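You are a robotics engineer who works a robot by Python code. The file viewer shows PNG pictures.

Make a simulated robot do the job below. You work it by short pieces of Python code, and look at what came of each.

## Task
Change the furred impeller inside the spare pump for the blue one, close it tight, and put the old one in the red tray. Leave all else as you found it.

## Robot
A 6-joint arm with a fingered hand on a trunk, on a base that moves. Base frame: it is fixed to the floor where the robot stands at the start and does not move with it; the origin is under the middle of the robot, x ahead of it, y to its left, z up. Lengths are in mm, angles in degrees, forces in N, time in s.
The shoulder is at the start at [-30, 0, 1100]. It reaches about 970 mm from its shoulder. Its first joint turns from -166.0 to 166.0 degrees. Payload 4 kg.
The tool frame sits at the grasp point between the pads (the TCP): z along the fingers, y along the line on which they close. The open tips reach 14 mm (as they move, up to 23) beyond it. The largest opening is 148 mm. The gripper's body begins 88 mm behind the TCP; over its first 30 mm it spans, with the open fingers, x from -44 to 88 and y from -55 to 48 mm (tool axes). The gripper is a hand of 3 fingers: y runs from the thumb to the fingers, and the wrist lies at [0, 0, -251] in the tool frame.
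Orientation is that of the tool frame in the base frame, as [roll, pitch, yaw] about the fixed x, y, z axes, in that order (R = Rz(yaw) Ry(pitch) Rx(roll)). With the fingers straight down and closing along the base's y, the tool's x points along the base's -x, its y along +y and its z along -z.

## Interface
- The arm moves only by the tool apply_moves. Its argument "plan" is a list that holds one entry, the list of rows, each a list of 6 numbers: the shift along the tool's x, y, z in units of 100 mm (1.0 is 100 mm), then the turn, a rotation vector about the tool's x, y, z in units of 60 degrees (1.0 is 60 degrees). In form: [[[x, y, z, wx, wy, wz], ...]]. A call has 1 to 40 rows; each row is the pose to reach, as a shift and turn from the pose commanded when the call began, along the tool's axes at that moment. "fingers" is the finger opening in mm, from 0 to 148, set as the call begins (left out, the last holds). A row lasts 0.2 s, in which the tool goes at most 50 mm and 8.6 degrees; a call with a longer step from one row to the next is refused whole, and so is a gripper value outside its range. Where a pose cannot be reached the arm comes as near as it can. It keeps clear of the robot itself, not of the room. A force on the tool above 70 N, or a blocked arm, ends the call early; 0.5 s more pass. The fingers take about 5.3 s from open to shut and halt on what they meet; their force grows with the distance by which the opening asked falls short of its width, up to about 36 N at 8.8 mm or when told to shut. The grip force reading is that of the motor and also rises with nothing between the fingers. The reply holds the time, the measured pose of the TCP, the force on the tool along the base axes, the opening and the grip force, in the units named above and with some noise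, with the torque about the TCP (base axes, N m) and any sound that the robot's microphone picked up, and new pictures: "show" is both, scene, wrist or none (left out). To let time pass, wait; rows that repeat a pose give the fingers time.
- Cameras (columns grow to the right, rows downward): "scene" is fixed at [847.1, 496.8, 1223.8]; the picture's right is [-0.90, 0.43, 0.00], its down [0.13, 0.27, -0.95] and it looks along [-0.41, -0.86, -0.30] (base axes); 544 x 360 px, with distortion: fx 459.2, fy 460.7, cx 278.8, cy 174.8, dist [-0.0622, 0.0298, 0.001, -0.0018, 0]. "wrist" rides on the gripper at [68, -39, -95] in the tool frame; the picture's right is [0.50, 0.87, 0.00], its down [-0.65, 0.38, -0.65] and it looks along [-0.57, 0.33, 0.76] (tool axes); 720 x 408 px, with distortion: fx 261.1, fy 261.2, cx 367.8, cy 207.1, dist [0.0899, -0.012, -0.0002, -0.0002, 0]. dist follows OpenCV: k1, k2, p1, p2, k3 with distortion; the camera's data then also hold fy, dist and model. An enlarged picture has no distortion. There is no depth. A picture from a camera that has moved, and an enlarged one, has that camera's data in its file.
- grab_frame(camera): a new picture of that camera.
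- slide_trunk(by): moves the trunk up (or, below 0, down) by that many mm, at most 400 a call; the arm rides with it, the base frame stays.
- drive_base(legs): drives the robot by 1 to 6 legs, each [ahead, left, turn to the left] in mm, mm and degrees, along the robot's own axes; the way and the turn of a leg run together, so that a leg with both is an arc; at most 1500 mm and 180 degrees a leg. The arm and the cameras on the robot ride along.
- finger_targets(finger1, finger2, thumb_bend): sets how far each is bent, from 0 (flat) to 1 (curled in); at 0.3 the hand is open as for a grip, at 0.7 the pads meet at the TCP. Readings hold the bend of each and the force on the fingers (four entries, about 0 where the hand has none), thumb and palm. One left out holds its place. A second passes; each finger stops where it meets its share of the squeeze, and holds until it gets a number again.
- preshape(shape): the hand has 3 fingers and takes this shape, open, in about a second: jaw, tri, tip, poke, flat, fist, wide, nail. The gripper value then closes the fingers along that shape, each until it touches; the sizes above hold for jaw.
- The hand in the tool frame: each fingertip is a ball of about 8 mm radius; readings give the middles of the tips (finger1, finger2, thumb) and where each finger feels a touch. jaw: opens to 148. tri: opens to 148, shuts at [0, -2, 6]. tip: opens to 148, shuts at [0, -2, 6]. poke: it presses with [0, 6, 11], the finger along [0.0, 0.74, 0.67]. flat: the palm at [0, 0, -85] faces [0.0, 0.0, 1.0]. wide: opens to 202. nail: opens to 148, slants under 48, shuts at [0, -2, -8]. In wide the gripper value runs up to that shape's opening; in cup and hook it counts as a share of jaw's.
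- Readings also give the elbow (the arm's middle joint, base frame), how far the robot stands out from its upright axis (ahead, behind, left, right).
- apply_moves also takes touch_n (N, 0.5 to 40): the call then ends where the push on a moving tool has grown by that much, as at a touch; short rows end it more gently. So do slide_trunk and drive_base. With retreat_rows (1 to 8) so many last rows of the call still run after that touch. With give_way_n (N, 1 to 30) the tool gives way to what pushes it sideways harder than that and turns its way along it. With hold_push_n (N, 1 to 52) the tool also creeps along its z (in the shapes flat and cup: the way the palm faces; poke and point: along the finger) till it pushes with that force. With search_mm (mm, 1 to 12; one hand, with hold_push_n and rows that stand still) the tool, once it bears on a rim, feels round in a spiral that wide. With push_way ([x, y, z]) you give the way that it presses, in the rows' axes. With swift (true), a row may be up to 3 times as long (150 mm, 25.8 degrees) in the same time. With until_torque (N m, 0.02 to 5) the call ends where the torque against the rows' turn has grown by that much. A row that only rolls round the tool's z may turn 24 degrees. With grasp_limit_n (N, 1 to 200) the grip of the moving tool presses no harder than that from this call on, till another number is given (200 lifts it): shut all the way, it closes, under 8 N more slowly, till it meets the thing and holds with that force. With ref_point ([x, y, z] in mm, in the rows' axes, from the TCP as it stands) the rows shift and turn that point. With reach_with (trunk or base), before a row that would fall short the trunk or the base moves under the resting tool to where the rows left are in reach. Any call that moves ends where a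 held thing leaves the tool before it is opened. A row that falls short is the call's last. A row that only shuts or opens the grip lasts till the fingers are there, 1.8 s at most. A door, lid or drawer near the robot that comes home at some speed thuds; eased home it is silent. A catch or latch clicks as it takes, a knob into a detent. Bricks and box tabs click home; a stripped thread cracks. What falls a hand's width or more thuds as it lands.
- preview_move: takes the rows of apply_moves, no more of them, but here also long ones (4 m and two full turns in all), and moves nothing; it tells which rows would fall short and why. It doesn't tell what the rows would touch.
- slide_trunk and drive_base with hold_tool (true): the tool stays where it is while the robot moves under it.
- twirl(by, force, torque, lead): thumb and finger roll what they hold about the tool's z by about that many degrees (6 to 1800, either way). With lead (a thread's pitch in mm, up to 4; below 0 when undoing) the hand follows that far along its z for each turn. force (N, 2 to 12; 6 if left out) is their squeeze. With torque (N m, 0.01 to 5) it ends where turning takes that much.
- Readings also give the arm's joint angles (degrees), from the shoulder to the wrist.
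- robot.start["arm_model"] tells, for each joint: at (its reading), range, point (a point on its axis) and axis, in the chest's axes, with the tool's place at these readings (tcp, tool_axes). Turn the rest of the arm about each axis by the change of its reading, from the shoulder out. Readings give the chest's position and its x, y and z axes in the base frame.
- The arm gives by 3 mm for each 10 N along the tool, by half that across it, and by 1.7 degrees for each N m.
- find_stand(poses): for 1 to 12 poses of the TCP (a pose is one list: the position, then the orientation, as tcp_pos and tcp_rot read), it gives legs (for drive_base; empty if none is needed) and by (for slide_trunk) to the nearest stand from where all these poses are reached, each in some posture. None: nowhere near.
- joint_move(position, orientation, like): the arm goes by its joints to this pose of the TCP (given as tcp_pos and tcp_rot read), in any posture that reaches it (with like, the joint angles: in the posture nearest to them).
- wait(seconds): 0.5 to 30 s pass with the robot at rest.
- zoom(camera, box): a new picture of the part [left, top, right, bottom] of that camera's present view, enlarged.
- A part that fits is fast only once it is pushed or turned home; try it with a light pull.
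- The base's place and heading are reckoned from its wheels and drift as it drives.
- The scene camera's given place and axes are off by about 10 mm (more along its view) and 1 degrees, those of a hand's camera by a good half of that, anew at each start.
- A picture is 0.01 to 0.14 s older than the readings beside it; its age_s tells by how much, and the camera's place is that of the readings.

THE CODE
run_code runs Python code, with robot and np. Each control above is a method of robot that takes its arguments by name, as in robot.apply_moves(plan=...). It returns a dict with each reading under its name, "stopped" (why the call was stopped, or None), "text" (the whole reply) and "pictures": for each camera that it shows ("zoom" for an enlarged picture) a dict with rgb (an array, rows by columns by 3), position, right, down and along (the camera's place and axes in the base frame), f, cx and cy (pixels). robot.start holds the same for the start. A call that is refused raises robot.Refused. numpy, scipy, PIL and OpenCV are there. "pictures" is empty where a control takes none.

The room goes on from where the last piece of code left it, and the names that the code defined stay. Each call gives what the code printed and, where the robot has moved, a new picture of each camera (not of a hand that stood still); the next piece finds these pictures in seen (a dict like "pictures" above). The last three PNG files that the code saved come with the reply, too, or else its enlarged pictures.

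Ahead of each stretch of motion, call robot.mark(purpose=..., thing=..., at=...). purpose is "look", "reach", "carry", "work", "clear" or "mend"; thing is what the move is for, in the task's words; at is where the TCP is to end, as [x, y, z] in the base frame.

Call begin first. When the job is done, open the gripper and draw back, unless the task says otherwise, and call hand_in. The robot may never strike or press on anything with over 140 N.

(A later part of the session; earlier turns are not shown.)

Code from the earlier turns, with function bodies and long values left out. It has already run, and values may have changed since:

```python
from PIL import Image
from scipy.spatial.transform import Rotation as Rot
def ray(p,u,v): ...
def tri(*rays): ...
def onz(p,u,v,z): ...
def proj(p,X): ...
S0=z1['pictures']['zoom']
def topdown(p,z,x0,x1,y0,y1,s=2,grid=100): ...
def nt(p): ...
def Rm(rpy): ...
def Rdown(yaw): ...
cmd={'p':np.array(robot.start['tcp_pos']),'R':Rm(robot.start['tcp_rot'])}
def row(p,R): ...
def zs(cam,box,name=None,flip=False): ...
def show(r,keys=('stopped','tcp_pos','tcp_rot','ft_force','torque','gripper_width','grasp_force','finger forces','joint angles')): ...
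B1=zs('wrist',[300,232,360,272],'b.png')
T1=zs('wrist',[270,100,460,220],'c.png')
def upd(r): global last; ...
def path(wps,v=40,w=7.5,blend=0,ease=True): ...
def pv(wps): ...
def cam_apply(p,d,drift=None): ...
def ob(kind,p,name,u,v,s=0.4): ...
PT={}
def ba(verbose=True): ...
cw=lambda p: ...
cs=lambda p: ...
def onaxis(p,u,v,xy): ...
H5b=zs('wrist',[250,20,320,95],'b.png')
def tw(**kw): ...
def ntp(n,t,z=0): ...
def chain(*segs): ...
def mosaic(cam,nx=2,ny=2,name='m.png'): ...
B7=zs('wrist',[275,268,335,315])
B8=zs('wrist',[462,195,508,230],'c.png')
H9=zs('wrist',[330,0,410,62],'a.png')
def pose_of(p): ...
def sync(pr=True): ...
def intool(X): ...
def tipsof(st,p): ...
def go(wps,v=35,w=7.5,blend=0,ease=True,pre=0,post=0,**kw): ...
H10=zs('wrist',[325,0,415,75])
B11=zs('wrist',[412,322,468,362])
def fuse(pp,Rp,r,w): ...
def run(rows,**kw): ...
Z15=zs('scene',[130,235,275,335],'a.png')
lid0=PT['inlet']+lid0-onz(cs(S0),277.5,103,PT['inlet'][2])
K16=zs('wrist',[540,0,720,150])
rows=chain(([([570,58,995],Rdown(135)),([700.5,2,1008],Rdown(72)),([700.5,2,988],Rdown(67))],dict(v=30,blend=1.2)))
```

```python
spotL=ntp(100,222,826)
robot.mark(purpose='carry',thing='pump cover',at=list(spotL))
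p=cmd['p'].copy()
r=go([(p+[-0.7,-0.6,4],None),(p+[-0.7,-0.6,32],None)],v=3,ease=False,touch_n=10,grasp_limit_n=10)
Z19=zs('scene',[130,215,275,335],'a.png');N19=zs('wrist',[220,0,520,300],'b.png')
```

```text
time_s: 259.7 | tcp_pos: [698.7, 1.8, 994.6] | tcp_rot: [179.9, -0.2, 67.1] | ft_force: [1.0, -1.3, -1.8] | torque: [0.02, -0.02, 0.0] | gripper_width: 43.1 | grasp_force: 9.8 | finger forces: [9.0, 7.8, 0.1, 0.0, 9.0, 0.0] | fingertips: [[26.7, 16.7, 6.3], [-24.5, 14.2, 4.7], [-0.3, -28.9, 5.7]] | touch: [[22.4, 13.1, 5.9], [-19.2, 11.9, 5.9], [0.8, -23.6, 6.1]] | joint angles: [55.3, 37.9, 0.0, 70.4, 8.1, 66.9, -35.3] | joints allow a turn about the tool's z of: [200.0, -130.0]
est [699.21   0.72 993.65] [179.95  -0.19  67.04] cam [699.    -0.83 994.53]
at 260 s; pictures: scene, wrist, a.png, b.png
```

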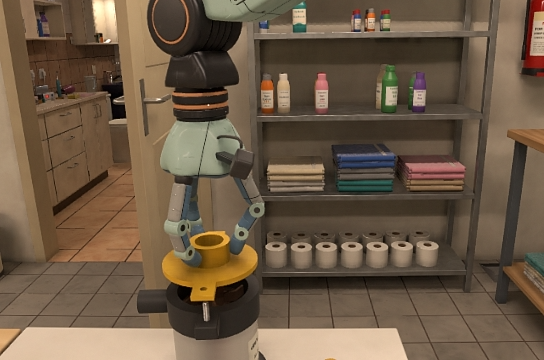

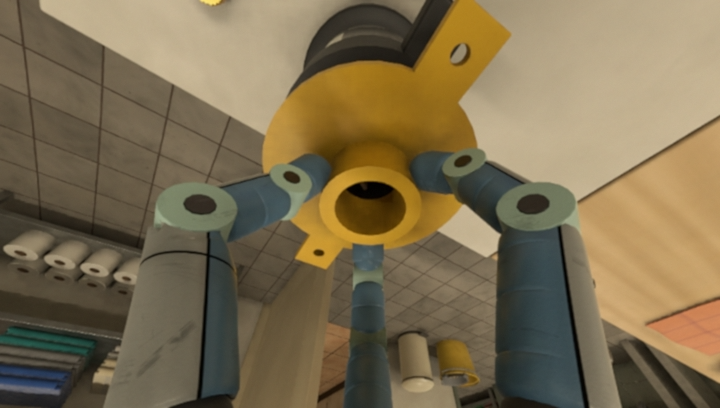

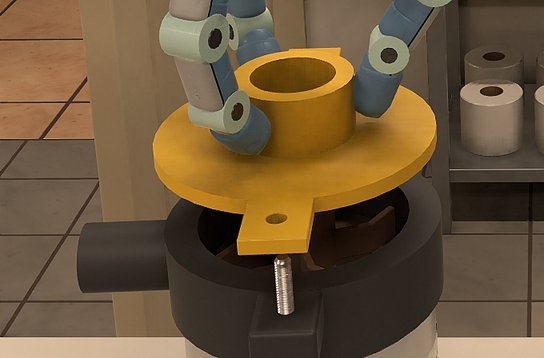

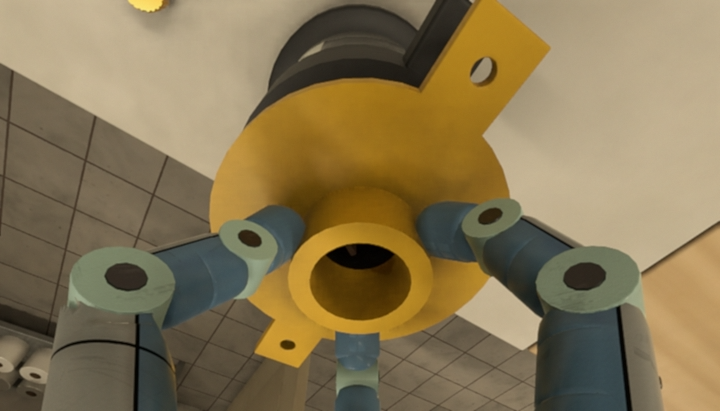

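```python
p=cmd['p'].copy()
rows=chain(([(p+[0,0,14],None),([spotL[0],spotL[1],1003],None),([spotL[0],spotL[1],838],None)],dict(v=22,blend=1.0)))
r=run(rows,grasp_limit_n=10)
if not r['stopped']:
    r=go([(cmd['p']+[0,0,-22],None)],v=2.5,ease=False,touch_n=3,grasp_limit_n=10)
poseLtab=(cmd['p'].copy(),cmd['R'].copy())
Z20=zs('scene',[130,235,275,335],'a.png');N20=zs('wrist',[220,0,520,300],'b.png')
```

```text
time_s: 264.1 | tcp_pos: [621.2, 175.4, 835.8] | tcp_rot: [179.9, -0.2, 67.1] | ft_force: [-1.4, -0.3, -0.9] | torque: [0.01, -0.03, -0.02] | gripper_width: 43.5 | grasp_force: 10.2 | finger forces: [9.7, 7.6, 0.0, 0.1, 9.8, 0.1] | fingertips: [[26.6, 14.4, 4.8], [-24.5, 14.2, 4.7], [-0.3, -28.9, 5.7]] | touch: [[22.2, 13.4, 5.5], [-18.7, 12.2, 4.7], [1.3, -23.7, 6.1]] | joint angles: [47.9, 29.6, 0.0, 119.0, 15.4, 26.3, -38.6] | joints allow a turn about the tool's z of: [210.0, -130.0]
est [620.36 174.42 837.06] [179.92  -0.2   67.04] cam [620.96 173.49 835.52]
time_s: 266.1 | tcp_pos: [619.2, 174.5, 824.5] | tcp_rot: [-180.0, -0.2, 67.1] | ft_force: [-0.4, 0.8, -0.3] | torque: [0.02, 0.01, -0.01] | gripper_width: 43.4 | grasp_force: 10.2 | finger forces: [9.0, 7.1, 0.1, 0.1, 9.4, 0.0] | fingertips: [[26.0, 15.4, 5.3], [-26.1, 14.1, 5.3], [-0.3, -28.9, 5.7]] | touch: [[21.9, 13.0, 5.1], [-20.2, 12.3, 5.0], [1.0, -24.2, 5.9]] | joint angles: [47.8, 31.1, 0.0, 119.0, 16.1, 25.0, -39.3] | joints allow a turn about the tool's z of: [210.0, -130.0] | stopped in row 7: the force on the tool changed by as much as was asked; the commanded pose now lies on the row's line, as far along as the tool got
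est [619.46 174.25 824.29] [179.99  -0.2   67.02] cam [619.72 174.   824.08]
at 266 s; pictures: scene, wrist, a.png, b.png
```

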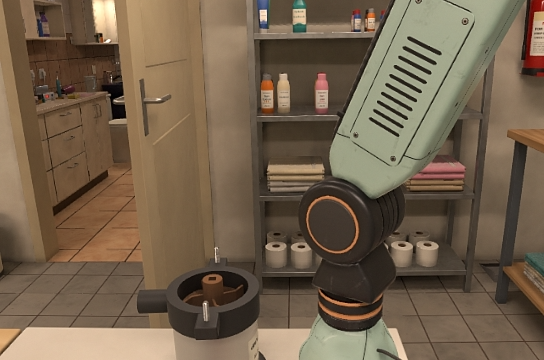

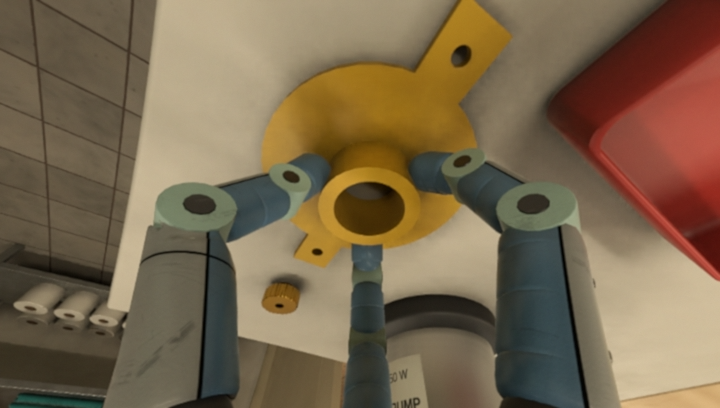

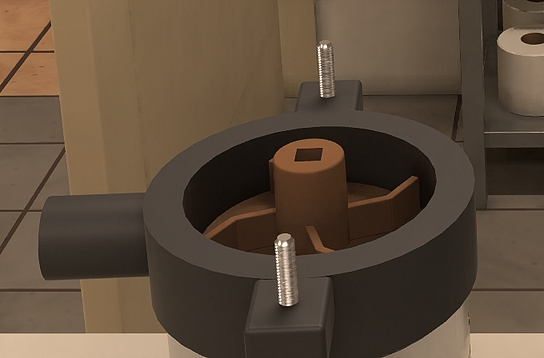

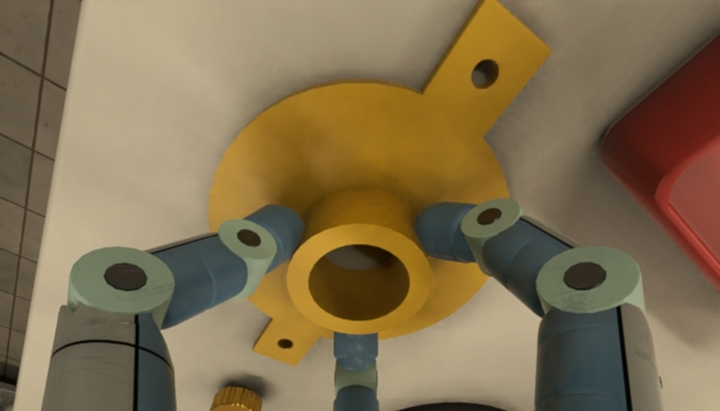

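```python
for n,a,b,c,d in [('h_mp',(277,89),(282,51),(451,241),(322,161)),('h_pp',(431,91),(430,51),(351,308),(294,162)),('h_pm',(425,265),(426,226),(262,184),(296,149)),('h_mm',(280,264),(285,226),(365,109),(321,148))]:
    ob('w',H10,n,*a,.9);ob('w',H9,n,*b,.9);ob('w',H5b,n,*c,.9);ob('s',Z20,n,*d,.7)
ba()
hub=np.mean([PT[k] for k in ('h_mp','h_pp','h_pm','h_mm')],0);print('hub',hub,(PT['nutA']+PT['nutB'])/2)
def sq(p,pts,z):
    X=np.array([onz(p,u,v,z) for u,v in pts]);c=X.mean(0);d=(X-c)[:,0]+1j*(X-c)[:,1]
    return c,round((np.degrees(np.angle((d**4).sum()))/4+45)%90,1),np.round(np.abs(d)*2**.5,1)
print(sq(cw(H10),[(277,89),(431,91),(425,265),(280,264)],hub[2]),sq(cw(H5b),[(365,109),(451,241),(351,308),(262,184)],hub[2]))
print('hub dia',np.linalg.norm(onz(cw(H10),153,170,hub[2])-onz(cw(H10),553,170,hub[2])),'shaft',np.linalg.norm(onz(cw(H10),292,170,hub[2]-12)-onz(cw(H10),414,170,hub[2]-12)))
zb=PT['blue'][2]
print('blue',sq(cw(B8),[(430,276),(481,275),(466,312),(415,313)],zb),sq(cw(B7),[(302,328),(336,316),(364,335),(330,347)],zb),sq(cw(B1),[(307,309),(336,294),(361,313),(332,328)],zb))
Image.fromarray(B11['rgb']).save('a.png');ZH0=zs('scene',[180,262,245,312],'b.png')
```

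```text
res w tab2 0.61
 res w tab2 0.95
 res w tab2 0.85
 res w [ 750.54   42.79 1011.48] 1.63
 res s [ 744.69   97.69 1012.26] 1.62
 res s [ 750.54   42.79 1011.48] 1.7
 res s [ 699.15   64.09 1012.29] 1.86
 res s [700.37 -58.12 985.94] 2.26
 res w nutB 0.6
w [-0.03 -0.21 -6.98  0.64 -0.3   0.11] [0.3  0.48 0.61 0.1  0.11 0.14] 
s [-0.43  2.88 12.92  1.97  0.36  1.16] [1.65 1.7  2.26 0.2  0.18 0.24] 
drift [ 1.48  2.43 -0.02]
a5 [727.02  64.34 963.06] [0.44 0.47 0.64]
a6 [727.09  64.59 969.15] [0.44 0.47 0.63]
blue [1053.78  306.33  836.04] [2.71 1.47 2.2 ]
blueb [1052.66  305.75  803.07] [5.62 3.32 4.15]
h_mm [693.91  -0.17 949.98] [0.45 0.56 1.01]
h_mp [697.09   8.09 949.82] [0.45 0.53 0.99]
h_pm [701.93  -3.71 949.89] [0.45 0.57 1.01]
h_pp [705.39   4.44 949.77] [0.46 0.54 0.99]
inlet [698.89   0.43 967.73] [0.45 0.87 0.79]
nutA [727.04  63.76 959.09] [0.34 0.48 0.72]
nutB [672.01 -60.34 960.15] [0.42 0.79 0.89]
tab1 [743.18  71.64 942.83] [0.41 0.55 0.87]
tab2 [721.34  81.46 942.62] [0.35 0.46 0.85]
tab3 [710.77  56.39 942.85] [0.55 0.94 1.87]
tr1 [777.07 362.65 833.51] [3.27 3.67 3.93]
tr2 [892.76 295.34 833.38] [4.11 3.09 3.83]
hub [699.58   2.16 949.87] [699.53   1.71 959.62]
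(array([699.1 ,   2.26, 949.87]), np.float64(66.4), array([9. , 8.9, 8.9, 9. ])) (array([699.62,   2.46, 949.87]), np.float64(66.4), array([8.7, 8.8, 8.7, 8.8]))
hub dia 24.012288741330575 shaft 8.115004555301914
blue (array([1053.06,  306.67,  836.04]), np.float64(66.1), array([8.6, 8.8, 8.7, 8.9])) (array([1053.84,  305.97,  836.04]), np.float64(66.8), array([8.7, 8.7, 8.8, 8.8])) (array([1054.9 ,  306.39,  836.04]), np.float64(66.3), array([8.8, 8.9, 8.8, 9. ]))
at 266 s; pictures: a.png, b.png
```

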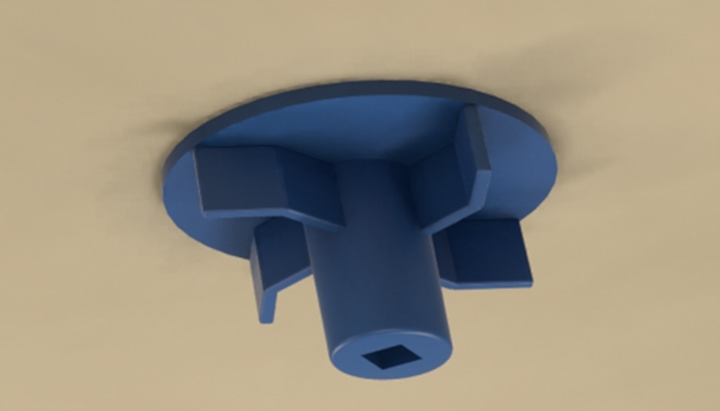

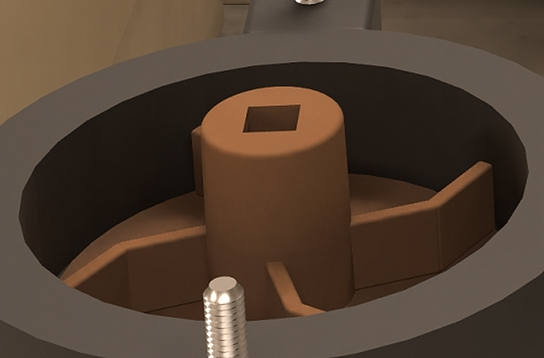

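```python
ob('w',B11,'blue',391,357,.8)
robot.mark(purpose='clear',thing='pump cover',at=list(cmd['p']+[0,0,40]))
p=cmd['p'].copy()
r=go([(p+[0,0,40],None)],v=20,pre=4,fingers=62,ease=False)
LT=zs('wrist',[220,0,520,300],'c.png')
robot.mark(purpose='reach',thing='furred impeller',at=[699.5,2,948.5])
rows=chain(([([p[0],p[1],985],Rdown(67)),([699.5,2,1005],Rdown(67)),([699.5,2,975],Rdown(67))],dict(v=30,blend=1.0)))
r=run(rows,fingers=39)
r=go([([699.5,2,948.5],Rdown(67))],v=10,touch_n=4)
Z21=zs('scene',[130,225,275,335],'a.png');N21=zs('wrist',[270,110,470,290],'b.png')
```

```text
time_s: 268.4 | tcp_pos: [621.0, 174.3, 863.8] | tcp_rot: [179.9, 0.3, 67.0] | ft_force: [0.2, -0.4, 0.2] | torque: [-0.01, 0.0, -0.01] | gripper_width: 62.6 | grasp_force: 0.1 | finger forces: [0.0, 0.0, 0.0, 0.1, 0.1, 0.0] | fingertips: [[33.8, 18.7, 6.1], [-33.9, 18.9, 5.6], [-0.7, -39.1, 5.8]] | joint angles: [48.2, 25.6, 0.0, 119.3, 12.9, 29.6, -36.3] | joints allow a turn about the tool's z of: [210.0, -130.0]
est [619.91 174.26 864.21] [179.99  -0.    66.99] cam [620.17 174.23 864.38]
time_s: 271.6 | tcp_pos: [700.5, 2.7, 976.5] | tcp_rot: [180.0, 0.2, 67.0] | ft_force: [0.4, 0.2, -0.8] | torque: [0.01, 0.04, 0.0] | gripper_width: 39.6 | grasp_force: 0.2 | finger forces: [0.0, 0.0, 0.0, 0.0, 0.0, 0.0] | fingertips: [[23.9, 13.7, 6.3], [-24.0, 14.4, 6.2], [-0.8, -26.6, 5.8]] | joint angles: [54.7, 38.5, 0.0, 72.2, 7.8, 64.2, -35.0] | joints allow a turn about the tool's z of: [200.0, -130.0]
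est [699.84   2.31 975.32] [-180.      0.09   67.  ] cam [700.18   2.83 975.1 ]
time_s: 273.2 | tcp_pos: [700.3, 3.1, 947.9] | tcp_rot: [180.0, 0.2, 67.0] | ft_force: [0.8, 0.3, -0.9] | torque: [0.02, 0.01, 0.0] | gripper_width: 39.6 | grasp_force: 0.1 | finger forces: [0.0, 0.0, 0.0, 0.1, 0.0, 0.0] | fingertips: [[23.9, 13.7, 6.3], [-24.0, 14.4, 6.2], [-0.8, -26.6, 5.8]] | joint angles: [54.4, 40.2, 0.0, 73.9, 8.0, 60.8, -35.1] | joints allow a turn about the tool's z of: [200.0, -130.0]
est [699.76   2.43 948.34] [179.99   0.08  67.  ] cam [700.     3.07 948.28]
at 273 s; pictures: scene, wrist, c.png, a.png, b.png
```

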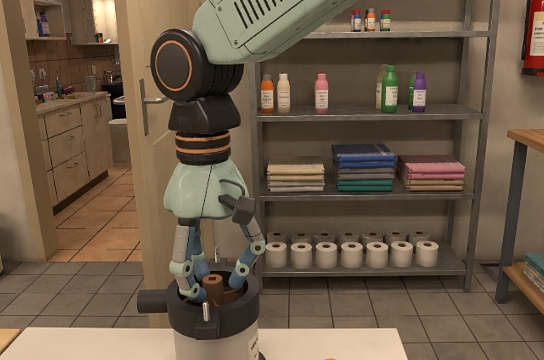

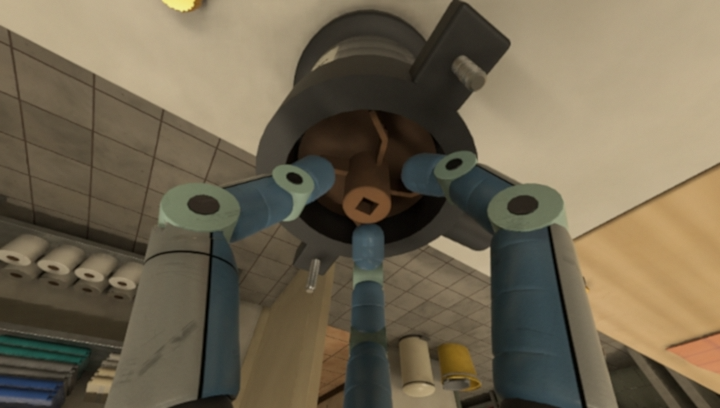

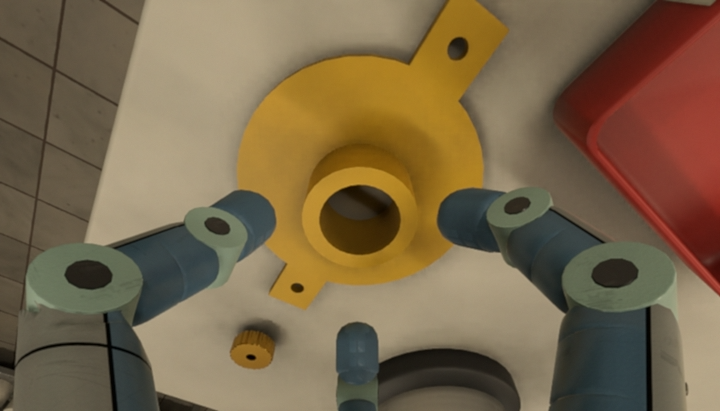

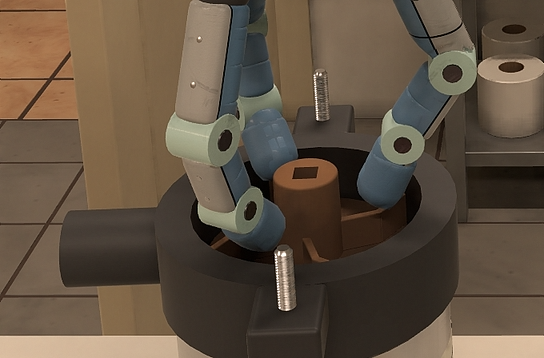

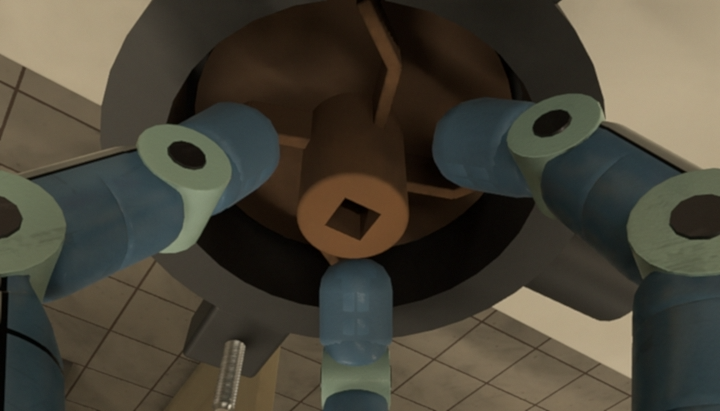

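```python
W21=seen['wrist'];SA21=zs('wrist',[420,30,520,110]);SB21=zs('wrist',[285,245,345,300])
r=run([[0.]*6]*2,fingers=0,grasp_limit_n=10)
poseImp=(cmd['p'].copy(),cmd['R'].copy())
N22=zs('wrist',[270,110,470,290],'c.png');Z22=zs('scene',[130,225,275,335]);W22=robot.grab_frame(camera='wrist')['pictures']['wrist']
robot.mark(purpose='work',thing='furred impeller',at=list(cmd['p']+[0,0,55]))
r=go([(cmd['p']+[0,0,12],None)],v=1.5,ease=False,touch_n=14,grasp_limit_n=10)
Z23=zs('scene',[130,225,275,335],'a.png');N23=zs('wrist',[270,110,470,290],'b.png')
```

```text
time_s: 274.9 | tcp_pos: [700.2, 3.3, 947.8] | tcp_rot: [180.0, 0.2, 67.0] | ft_force: [-0.2, 0.8, 0.7] | mean force: [-0.05, 0.18, 0.1] | torque: [-0.02, -0.03, 0.0] | gripper_width: 21.0 | grasp_force: 8.7 | finger forces: [7.4, 6.6, 0.0, 0.0, 7.1, 0.0] | fingertips: [[14.4, 7.4, 4.0], [-16.0, 9.3, 5.3], [0.5, -17.5, 4.9]] | touch: [[8.1, 5.2, 6.4], [-10.6, 7.6, 5.4], [0.3, -11.8, 5.2]] | joint angles: [54.4, 40.2, 0.0, 73.9, 8.0, 60.8, -35.2] | joints allow a turn about the tool's z of: [200.0, -130.0]
est [699.87   2.76 948.19] [179.99   0.13  67.  ] cam [699.88   3.2  948.16]
time_s: 276.9 | tcp_pos: [700.6, 2.2, 960.7] | tcp_rot: [180.0, 0.2, 67.0] | ft_force: [0.1, 0.8, -1.2] | torque: [0.04, -0.02, -0.01] | gripper_width: 20.4 | grasp_force: 10.2 | finger forces: [8.6, 7.6, 0.1, 0.1, 8.6, 0.1] | fingertips: [[13.9, 8.2, 6.2], [-16.0, 9.3, 5.3], [-0.6, -17.5, 5.4]] | touch: [[8.5, 4.4, 6.0], [-11.1, 5.7, 4.7], [-0.4, -11.3, 4.7]] | joint angles: [54.6, 39.5, 0.0, 73.1, 7.9, 62.4, -35.1] | joints allow a turn about the tool's z of: [200.0, -130.0]
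est [699.9    2.29 960.27] [179.99   0.18  66.99] cam [699.3    0.95 960.07]
at 277 s; pictures: scene, wrist, c.png, a.png, b.png
```

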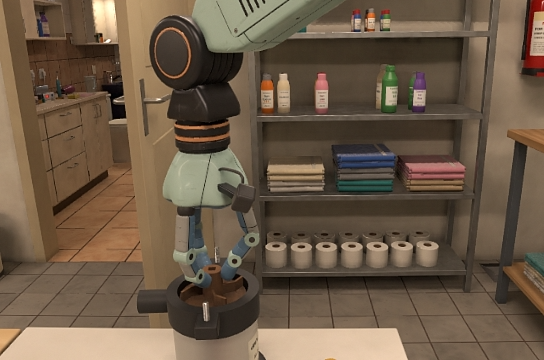

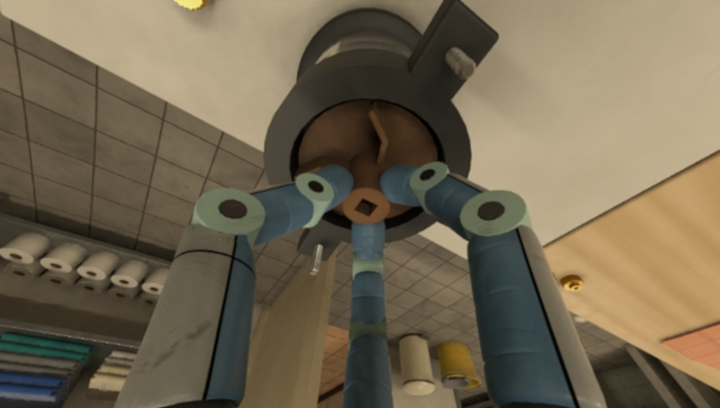

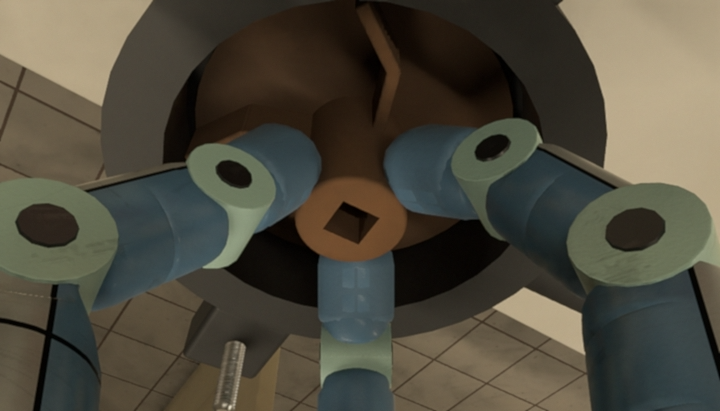

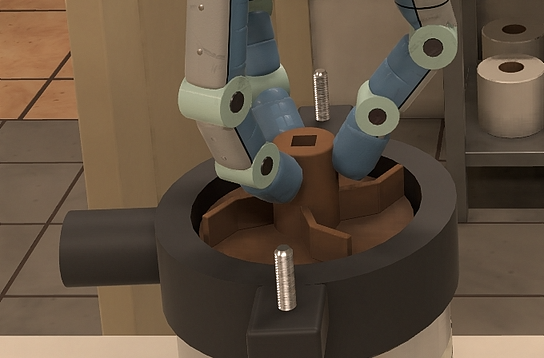

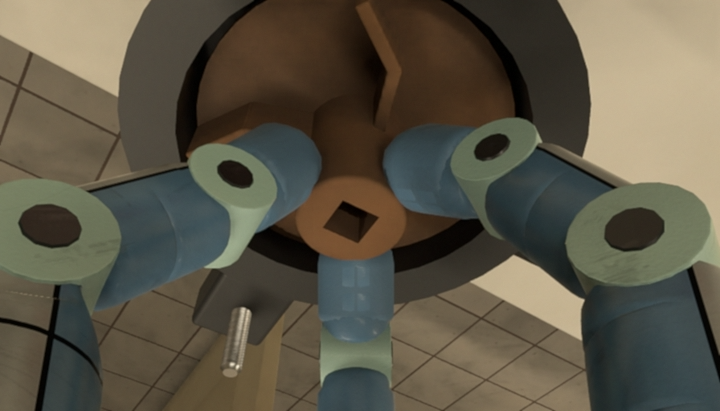

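```python
L23=zs('wrist',[555,270,590,297])
trc=np.array([onz(cw(T1),*q,833.4) for q in [(391,42),(538,304),(327,396),(147,180)]]);print(trc);tc=trc.mean(0)
robot.mark(purpose='carry',thing='furred impeller',at=[tc[0],tc[1],838])
p=cmd['p'].copy()
r=go([(p+[0,0,22],None)],v=4,ease=False,touch_n=10,grasp_limit_n=10)
Z24=zs('scene',[130,225,275,335],'a.png');N24=zs('wrist',[270,110,470,290]);W24=robot.grab_frame(camera='wrist')['pictures']['wrist'];pose24=(cmd['p'].copy(),cmd['R'].copy())
if not r['stopped']:
    rows=chain(([(p+[0,0,58],None),([tc[0]-15,tc[1]-40,1010],None),([tc[0],tc[1],950],None),([tc[0],tc[1],850],None)],dict(v=24,blend=1.0)))
    r=run(rows,grasp_limit_n=10)
if not r['stopped']:
    r=go([(cmd['p']+[0,0,-22],None)],v=2.5,ease=False,touch_n=2.5,grasp_limit_n=10)
Z25=zs('scene',[160,255,265,325],'b.png')
```

```text
[[694.05 222.58 833.4 ]
 [776.94 362.83 833.4 ]
 [892.08 295.57 833.4 ]
 [810.64 153.85 833.4 ]]
time_s: 278.6 | tcp_pos: [699.5, 3.0, 983.6] | tcp_rot: [180.0, 0.2, 67.0] | ft_force: [0.1, -0.8, 0.7] | torque: [0.03, -0.01, 0.0] | gripper_width: 20.4 | grasp_force: 10.2 | finger forces: [8.4, 8.0, 0.0, 0.0, 8.5, 0.0] | fingertips: [[13.9, 8.2, 6.2], [-16.0, 9.3, 5.3], [-0.6, -17.5, 5.4]] | touch: [[8.8, 5.1, 6.5], [-11.2, 5.5, 4.9], [0.1, -11.7, 5.0]] | joint angles: [54.8, 38.0, 0.0, 71.9, 7.7, 65.0, -35.0] | joints allow a turn about the tool's z of: [200.0, -130.0]
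est [699.55   2.33 982.72] [-180.      0.2    66.98] cam [698.52   1.81 983.21]
time_s: 283.2 | tcp_pos: [794.8, 259.1, 850.1] | tcp_rot: [179.9, 0.0, 67.0] | ft_force: [-0.5, -0.3, 0.2] | torque: [0.0, 0.0, 0.02] | gripper_width: 20.4 | grasp_force: 9.7 | finger forces: [8.0, 7.9, 0.0, 0.1, 9.2, 0.0] | fingertips: [[13.9, 8.2, 6.2], [-16.0, 9.3, 5.3], [-0.7, -16.7, 5.2]] | touch: [[9.6, 4.6, 5.6], [-11.7, 5.9, 4.5], [-0.2, -11.5, 4.9]] | joint angles: [27.1, 34.1, 0.0, 100.6, 6.8, 37.6, -9.4] | joints allow a turn about the tool's z of: [180.0, -160.0]
est [793.9  258.56 850.12] [179.95   0.09  66.99] cam [794.42 257.58 850.51]
time_s: 285.0 | tcp_pos: [794.0, 256.7, 840.5] | tcp_rot: [179.9, 0.0, 67.0] | ft_force: [1.0, -0.6, 0.2] | torque: [0.01, -0.01, 0.01] | gripper_width: 20.7 | grasp_force: 9.6 | finger forces: [9.0, 7.3, 0.0, 0.1, 9.3, 0.0] | fingertips: [[14.0, 6.9, 5.4], [-15.4, 9.1, 4.9], [-0.7, -16.7, 5.2]] | touch: [[8.8, 5.3, 5.8], [-11.1, 6.7, 4.2], [-0.5, -11.3, 4.9]] | joint angles: [27.2, 35.3, 0.0, 100.6, 7.0, 36.4, -9.7] | joints allow a turn about the tool's z of: [180.0, -160.0] | stopped in row 6: the force on the tool changed by as much as was asked; the commanded pose now lies on the row's line, as far along as the tool got
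est [794.18 256.7  840.18] [179.93  -0.07  66.95] cam [794.37 256.69 839.86]
at 285 s; pictures: scene, wrist, a.png, b.png
```

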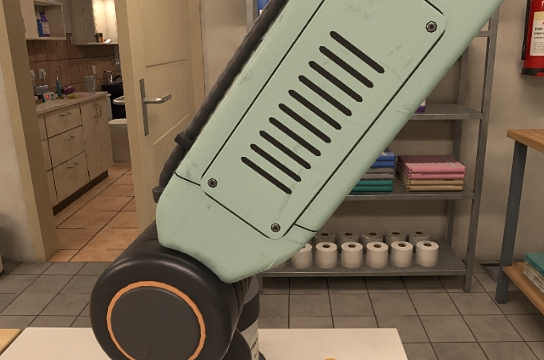

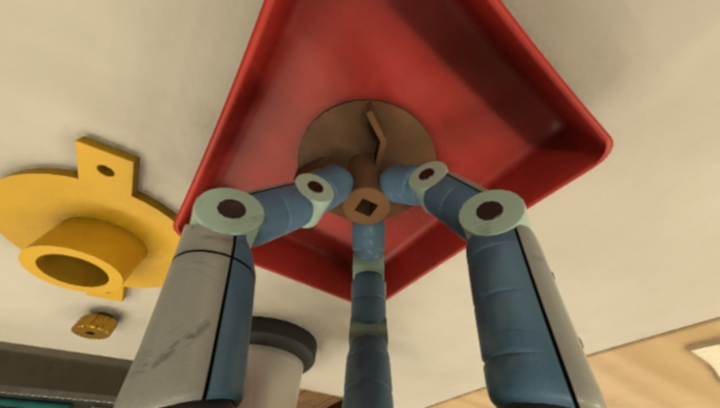

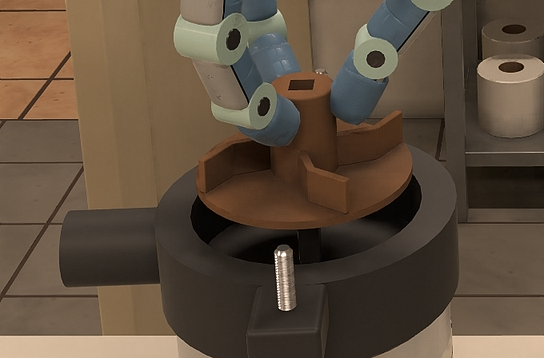

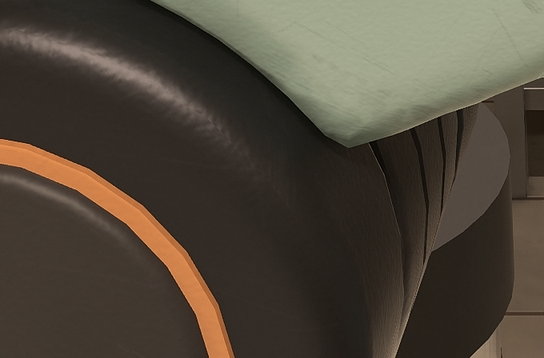

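```python
ba(False);blue=PT['blue'].copy();print(blue)
az=np.radians(-14.7);u=np.array([np.cos(az),np.sin(az),0])
def Rt(yaw,a,u=u): return Rot.from_rotvec(np.cross([0,0,-1],u)*a,degrees=True).as_matrix()@Rdown(yaw)
for a in (0,3,4,5,6,7,8,9):
    print(a,Rt(67,a)[:,2],end=' ');pv([([900,280,880],Rt(67,a)),(blue+[0,0,25],Rt(67,a)),(blue+[0,0,-1],Rt(67,a))])
for d in (5,10,15,20,25,30):
    print(d,end=' ');pv([([900,280,880],Rt(67,0)),(blue+[0,0,-1]-u*d,Rt(67,0))])
```

```text
[1053.67  306.19  836.15]
0 [ 0. -0. -1.] would fall short: row 2, 3 (row 2: the arm is stretched; short by 25.0 mm and 0.0 degrees; no clear posture reaches the last pose from here; it does with the base 100.0 mm ahead and 0.0 to the left; it does with the tool turned by [11.0, -28.0, 0.0] degrees about the base axes; with reach_with the robot looks for a place from which the rows are in reach)
3 [ 0.05 -0.01 -1.  ] would fall short: row 2, 3 (row 2: the arm is stretched; short by 10.0 mm and 0.0 degrees; the last pose is in reach with the trunk moved by 50.0 mm; with reach_with the robot looks for a place from which the rows are in reach)
4 [ 0.07 -0.02 -1.  ] would fall short: row 2, 3 (row 2: the arm is stretched; short by 6.0 mm and 0.0 degrees; the last pose is in reach with the trunk moved by 50.0 mm; with reach_with the robot looks for a place from which the rows are in reach)
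5 [ 0.08 -0.02 -1.  ] every row is in reach
6 [ 0.1  -0.03 -0.99] every row is in reach
7 [ 0.12 -0.03 -0.99] every row is in reach
8 [ 0.13 -0.04 -0.99] every row is in reach
9 [ 0.15 -0.04 -0.99] every row is in reach
5 would fall short: row 2 (row 2: the arm is stretched; short by 20.0 mm and 0.0 degrees; no clear posture reaches the last pose from here; it does with the base 100.0 mm ahead and 0.0 to the left; it does with the tool turned by [11.0, -28.0, 0.0] degrees about the base axes; with reach_with the robot looks for a place from which the rows are in reach)
10 would fall short: row 2 (row 2: the arm is stretched; short by 15.0 mm and 0.0 degrees; the last pose is in reach with the trunk moved by 50.0 mm; with reach_with the robot looks for a place from which the rows are in reach)
15 would fall short: row 2 (row 2: the arm is stretched; short by 11.0 mm and 0.0 degrees; the last pose is in reach with the trunk moved by 50.0 mm; with reach_with the robot looks for a place from which the rows are in reach)
20 would fall short: row 2 (row 2: the arm is stretched; short by 5.0 mm and 0.0 degrees; the last pose is in reach with the trunk moved by 50.0 mm; with reach_with the robot looks for a place from which the rows are in reach)
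25 every row is in reach
30 every row is in reach
at 285 s; pictures: scene, wrist
```

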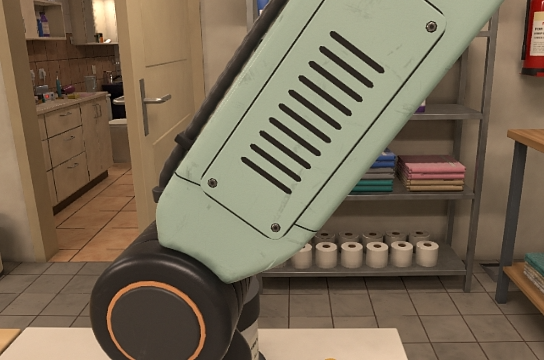

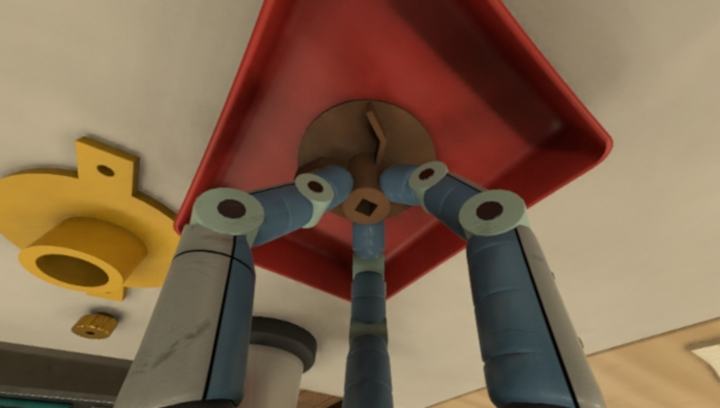

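```python
p=cmd['p'].copy()
robot.mark(purpose='clear',thing='furred impeller',at=list(p+[0,0,30]))
r=go([(p+[0,0,30],None)],v=15,pre=4,fingers=40,ease=False)
RB=Rt(67,6.5)
robot.mark(purpose='reach',thing='blue impeller',at=list(blue))
r=go([(p+[10,2,48],None),(blue+[-20,0,45],RB),(blue+[0,0,26],RB)],v=28,blend=1.0)
N26=zs('wrist',[290,100,450,240],'b.png');Z26=zs('scene',[160,255,265,325],'a.png')
```

```text
time_s: 287.3 | tcp_pos: [794.2, 258.8, 869.7] | tcp_rot: [179.8, 0.0, 67.0] | ft_force: [0.1, -0.1, -0.5] | torque: [-0.04, 0.02, -0.03] | gripper_width: 41.5 | grasp_force: 0.1 | finger forces: [0.0, 0.0, 0.0, 0.0, 0.0, 0.0] | fingertips: [[24.9, 14.5, 5.9], [-23.9, 13.5, 5.5], [-0.3, -27.6, 5.2]] | joint angles: [27.3, 32.0, 0.0, 100.6, 6.6, 39.6, -9.3] | joints allow a turn about the tool's z of: [180.0, -160.0]
est [794.39 257.27 870.35] [179.88  -0.08  66.96] cam [795.2  257.48 871.51]
time_s: 290.4 | tcp_pos: [1051.6, 307.8, 862.0] | tcp_rot: [173.7, -0.8, 67.0] | ft_force: [0.0, -0.6, -0.5] | torque: [0.02, 0.01, 0.04] | gripper_width: 41.5 | grasp_force: 0.2 | finger forces: [0.0, 0.1, 0.0, 0.0, 0.1, 0.0] | fingertips: [[24.9, 14.5, 5.9], [-23.9, 13.5, 5.5], [-0.3, -27.6, 5.2]] | joint angles: [14.5, 67.6, 0.0, 27.2, 2.2, 70.4, 8.2] | joints allow a turn about the tool's z of: [160.0, -180.0]
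est [1053.17  306.65  862.2 ] [173.64  -0.91  66.98] cam [1053.25  306.86  862.56]
at 290 s; pictures: scene, wrist, b.png, a.png
```

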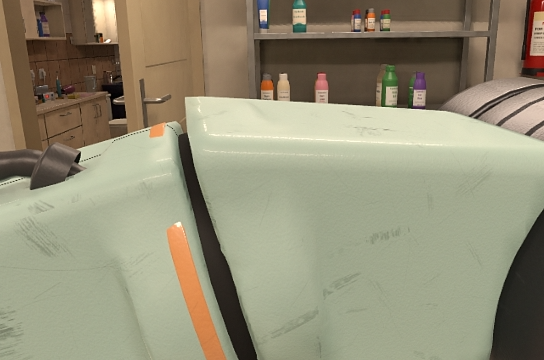

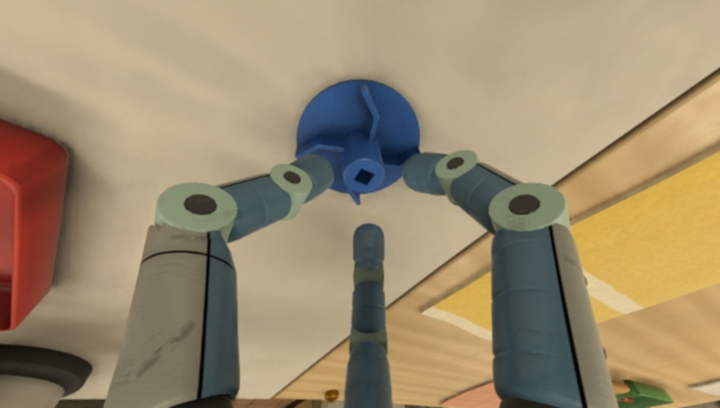

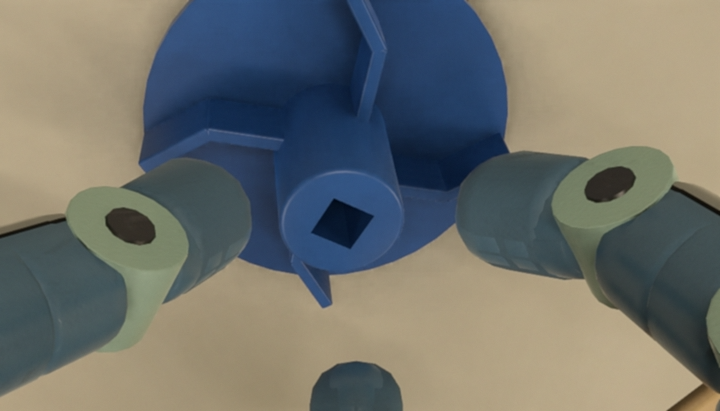

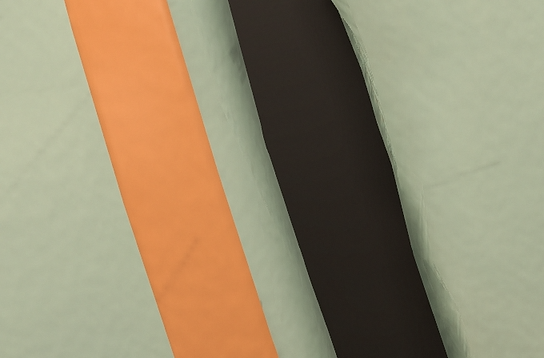

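```python
ob('w',N26,'blue',342.5,223.7,.7);ba(False);print(PT['blue'])
c,ang,sz=sq(cw(N26),[(334,198),(374,216),(351,249),(311,232)],837);print(c,ang,sz,np.linalg.norm(onz(cw(N26),280,225,837)-onz(cw(N26),405,219,837)))
pc,Rc=pose_of(N26);c=c+cmd['p']-pc
tgt=c+[0,0,-7.3]-RB[:,2]*5.5;print(tgt)
r=go([(tgt+[0,0,18],RB),(tgt,RB)],v=8,touch_n=4)
N27=zs('wrist',[270,110,470,290],'b.png')
```

```text
[1053.65  305.52  836.76]
[1053.75  305.3   837.  ] 65.5 [8.9 8.8 9.  8.9] 24.144862265140375
[1053.08  305.25  834.8 ]
time_s: 292.0 | tcp_pos: [1053.0, 304.1, 834.0] | tcp_rot: [173.7, -0.8, 67.0] | ft_force: [0.0, 0.4, -0.1] | torque: [-0.01, 0.0, 0.0] | gripper_width: 41.5 | grasp_force: 0.2 | finger forces: [0.1, 0.0, 0.0, 0.0, 0.1, 0.1] | fingertips: [[24.9, 14.5, 5.9], [-23.9, 13.5, 5.5], [-0.3, -27.6, 5.2]] | joint angles: [14.6, 70.4, 0.0, 25.8, 2.3, 68.9, 8.0] | joints allow a turn about the tool's z of: [160.0, -180.0]
est [1052.83  304.64  834.44] [173.63  -0.91  67.  ] cam [1051.91  303.38  833.78]
at 292 s; pictures: scene, wrist, b.png
```

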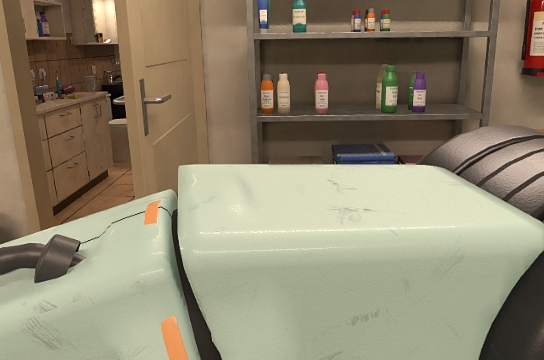

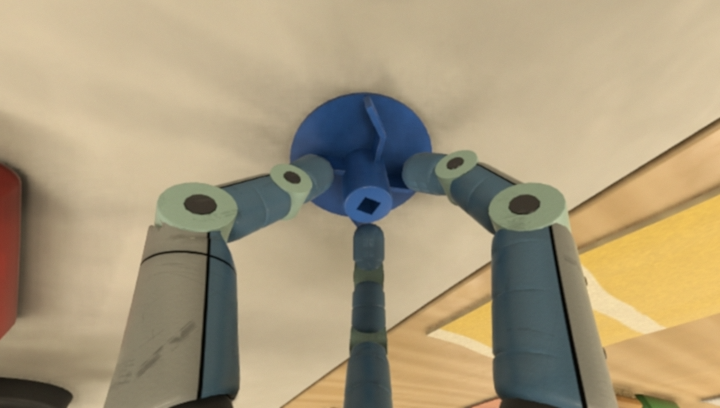

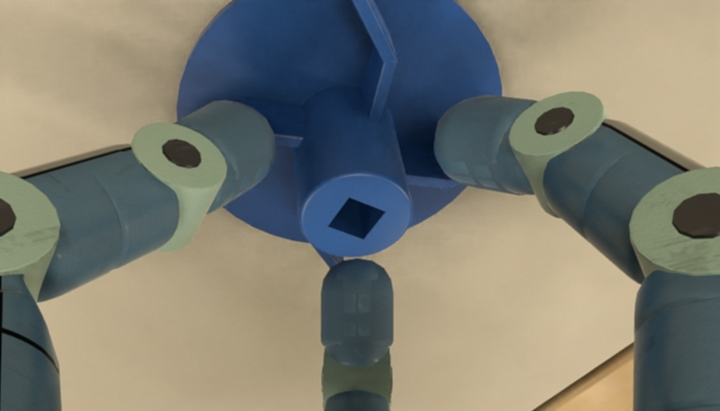

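```python
BOX=[275,80,455,245]
I27=zs('wrist',BOX)
r=run([[0.]*6]*2,fingers=0,grasp_limit_n=8)
I28=zs('wrist',BOX,'a.png')
robot.mark(purpose='carry',thing='blue impeller',at=[699.5,2,948])
r=go([(cmd['p']+[0,0,15],None)],v=5,ease=False,grasp_limit_n=8)
I29=zs('wrist',BOX,'b.png')
```

```text
time_s: 293.6 | tcp_pos: [1053.0, 304.2, 834.1] | tcp_rot: [173.7, -0.8, 67.0] | ft_force: [-0.4, 0.3, -1.1] | mean force: [-0.34, -0.05, -0.11] | torque: [-0.01, 0.01, 0.02] | gripper_width: 18.1 | grasp_force: 5.8 | finger forces: [6.2, 5.1, 0.0, 0.0, 6.0, 0.1] | fingertips: [[15.4, 10.0, 6.2], [-15.0, 8.7, 6.4], [0.4, -16.8, 6.2]] | touch: [[10.1, 7.2, 6.1], [-9.6, 6.2, 6.0], [0.6, -11.4, 7.5]] | joint angles: [14.6, 70.3, 0.0, 25.9, 2.3, 68.9, 8.0] | joints allow a turn about the tool's z of: [160.0, -180.0]
est [1052.69  304.32  834.24] [173.67  -0.89  66.98] cam [1051.95  303.46  833.8 ]
time_s: 294.5 | tcp_pos: [1052.7, 303.8, 848.9] | tcp_rot: [173.7, -0.8, 67.0] | ft_force: [-0.1, 0.3, -0.1] | torque: [-0.03, 0.0, -0.01] | gripper_width: 18.1 | grasp_force: 5.7 | finger forces: [6.4, 4.9, 0.0, 0.0, 6.3, 0.0] | fingertips: [[15.1, 8.9, 5.3], [-15.0, 8.7, 6.4], [0.4, -16.8, 6.2]] | touch: [[10.8, 6.2, 6.4], [-10.2, 6.6, 6.2], [0.2, -12.1, 6.9]] | joint angles: [14.7, 68.6, 0.0, 27.2, 2.3, 69.3, 8.0] | joints allow a turn about the tool's z of: [160.0, -180.0]
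est [1052.72  304.13  848.96] [173.67  -0.86  66.95] cam [1052.85  303.89  848.15]
at 295 s; pictures: scene, wrist, a.png, b.png
```

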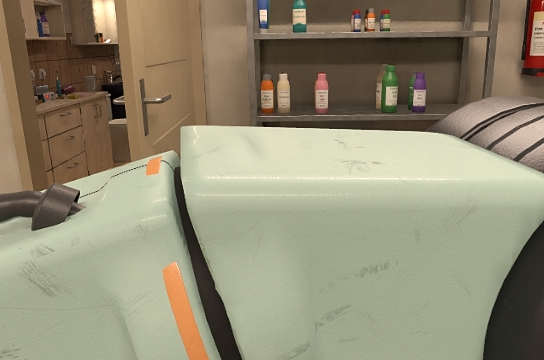

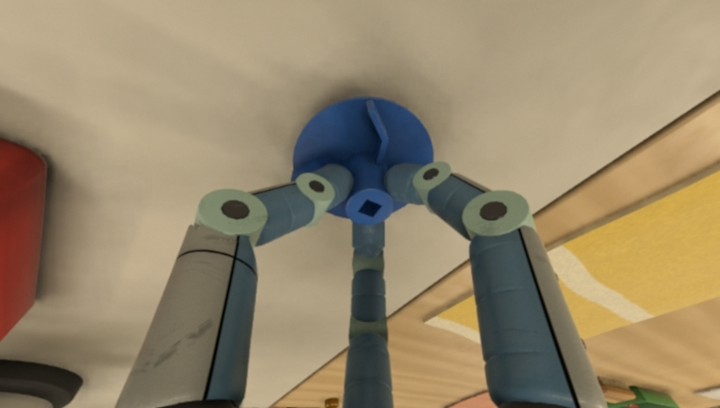

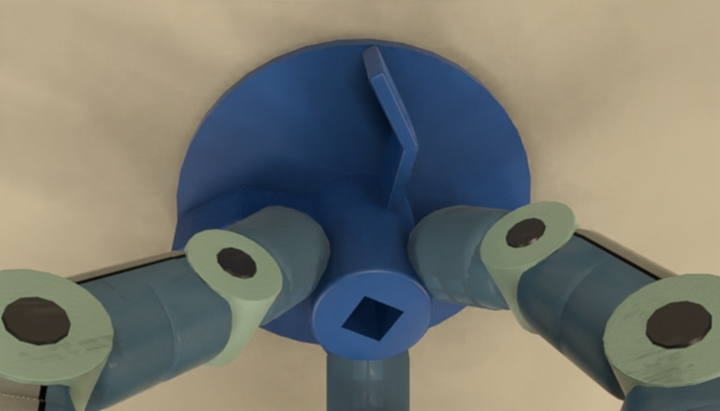

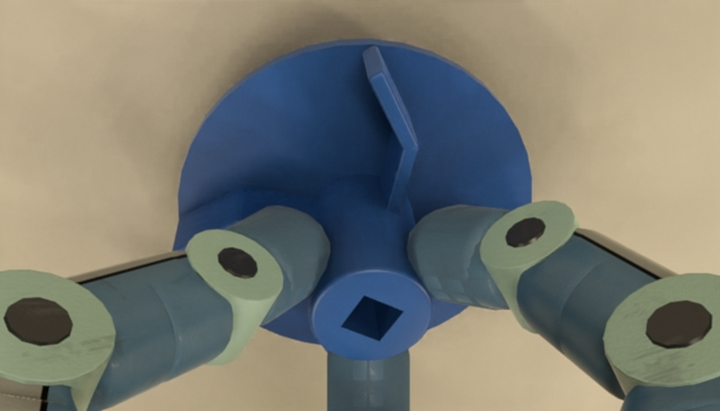

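```python
p=cmd['p'].copy();RB=cmd['R'].copy()
r=go([(p+[-25,0,45],RB),([830,110,1010],RB),([715,9,1012],RB),([698.9,2,1003],RB)],v=26,blend=1.2,grasp_limit_n=8)
I30=zs('wrist',BOX,'b.png');Z30=zs('scene',[150,215,270,320],'a.png');Z30b=zs('scene',[185,265,240,305],'c.png')
```

```text
time_s: 299.5 | tcp_pos: [698.6, 2.4, 1002.0] | tcp_rot: [173.7, -0.9, 67.0] | ft_force: [-0.7, 0.2, -0.2] | torque: [-0.03, 0.01, 0.0] | gripper_width: 17.5 | grasp_force: 5.8 | finger forces: [6.1, 4.5, 0.0, 0.0, 6.9, 0.0] | fingertips: [[15.1, 8.9, 5.3], [-15.0, 8.7, 6.4], [0.4, -16.8, 6.2]] | touch: [[10.5, 6.0, 6.5], [-10.3, 6.4, 5.9], [-0.4, -11.7, 6.4]] | joint angles: [57.0, 33.8, 0.0, 77.1, 13.5, 60.2, -39.7] | joints allow a turn about the tool's z of: [210.0, -130.0]
est [ 698.7     2.02 1002.66] [173.7   -0.91  66.94] cam [ 698.2    1.7 1002.3]
at 299 s; pictures: scene, wrist, b.png, a.png, c.png
```

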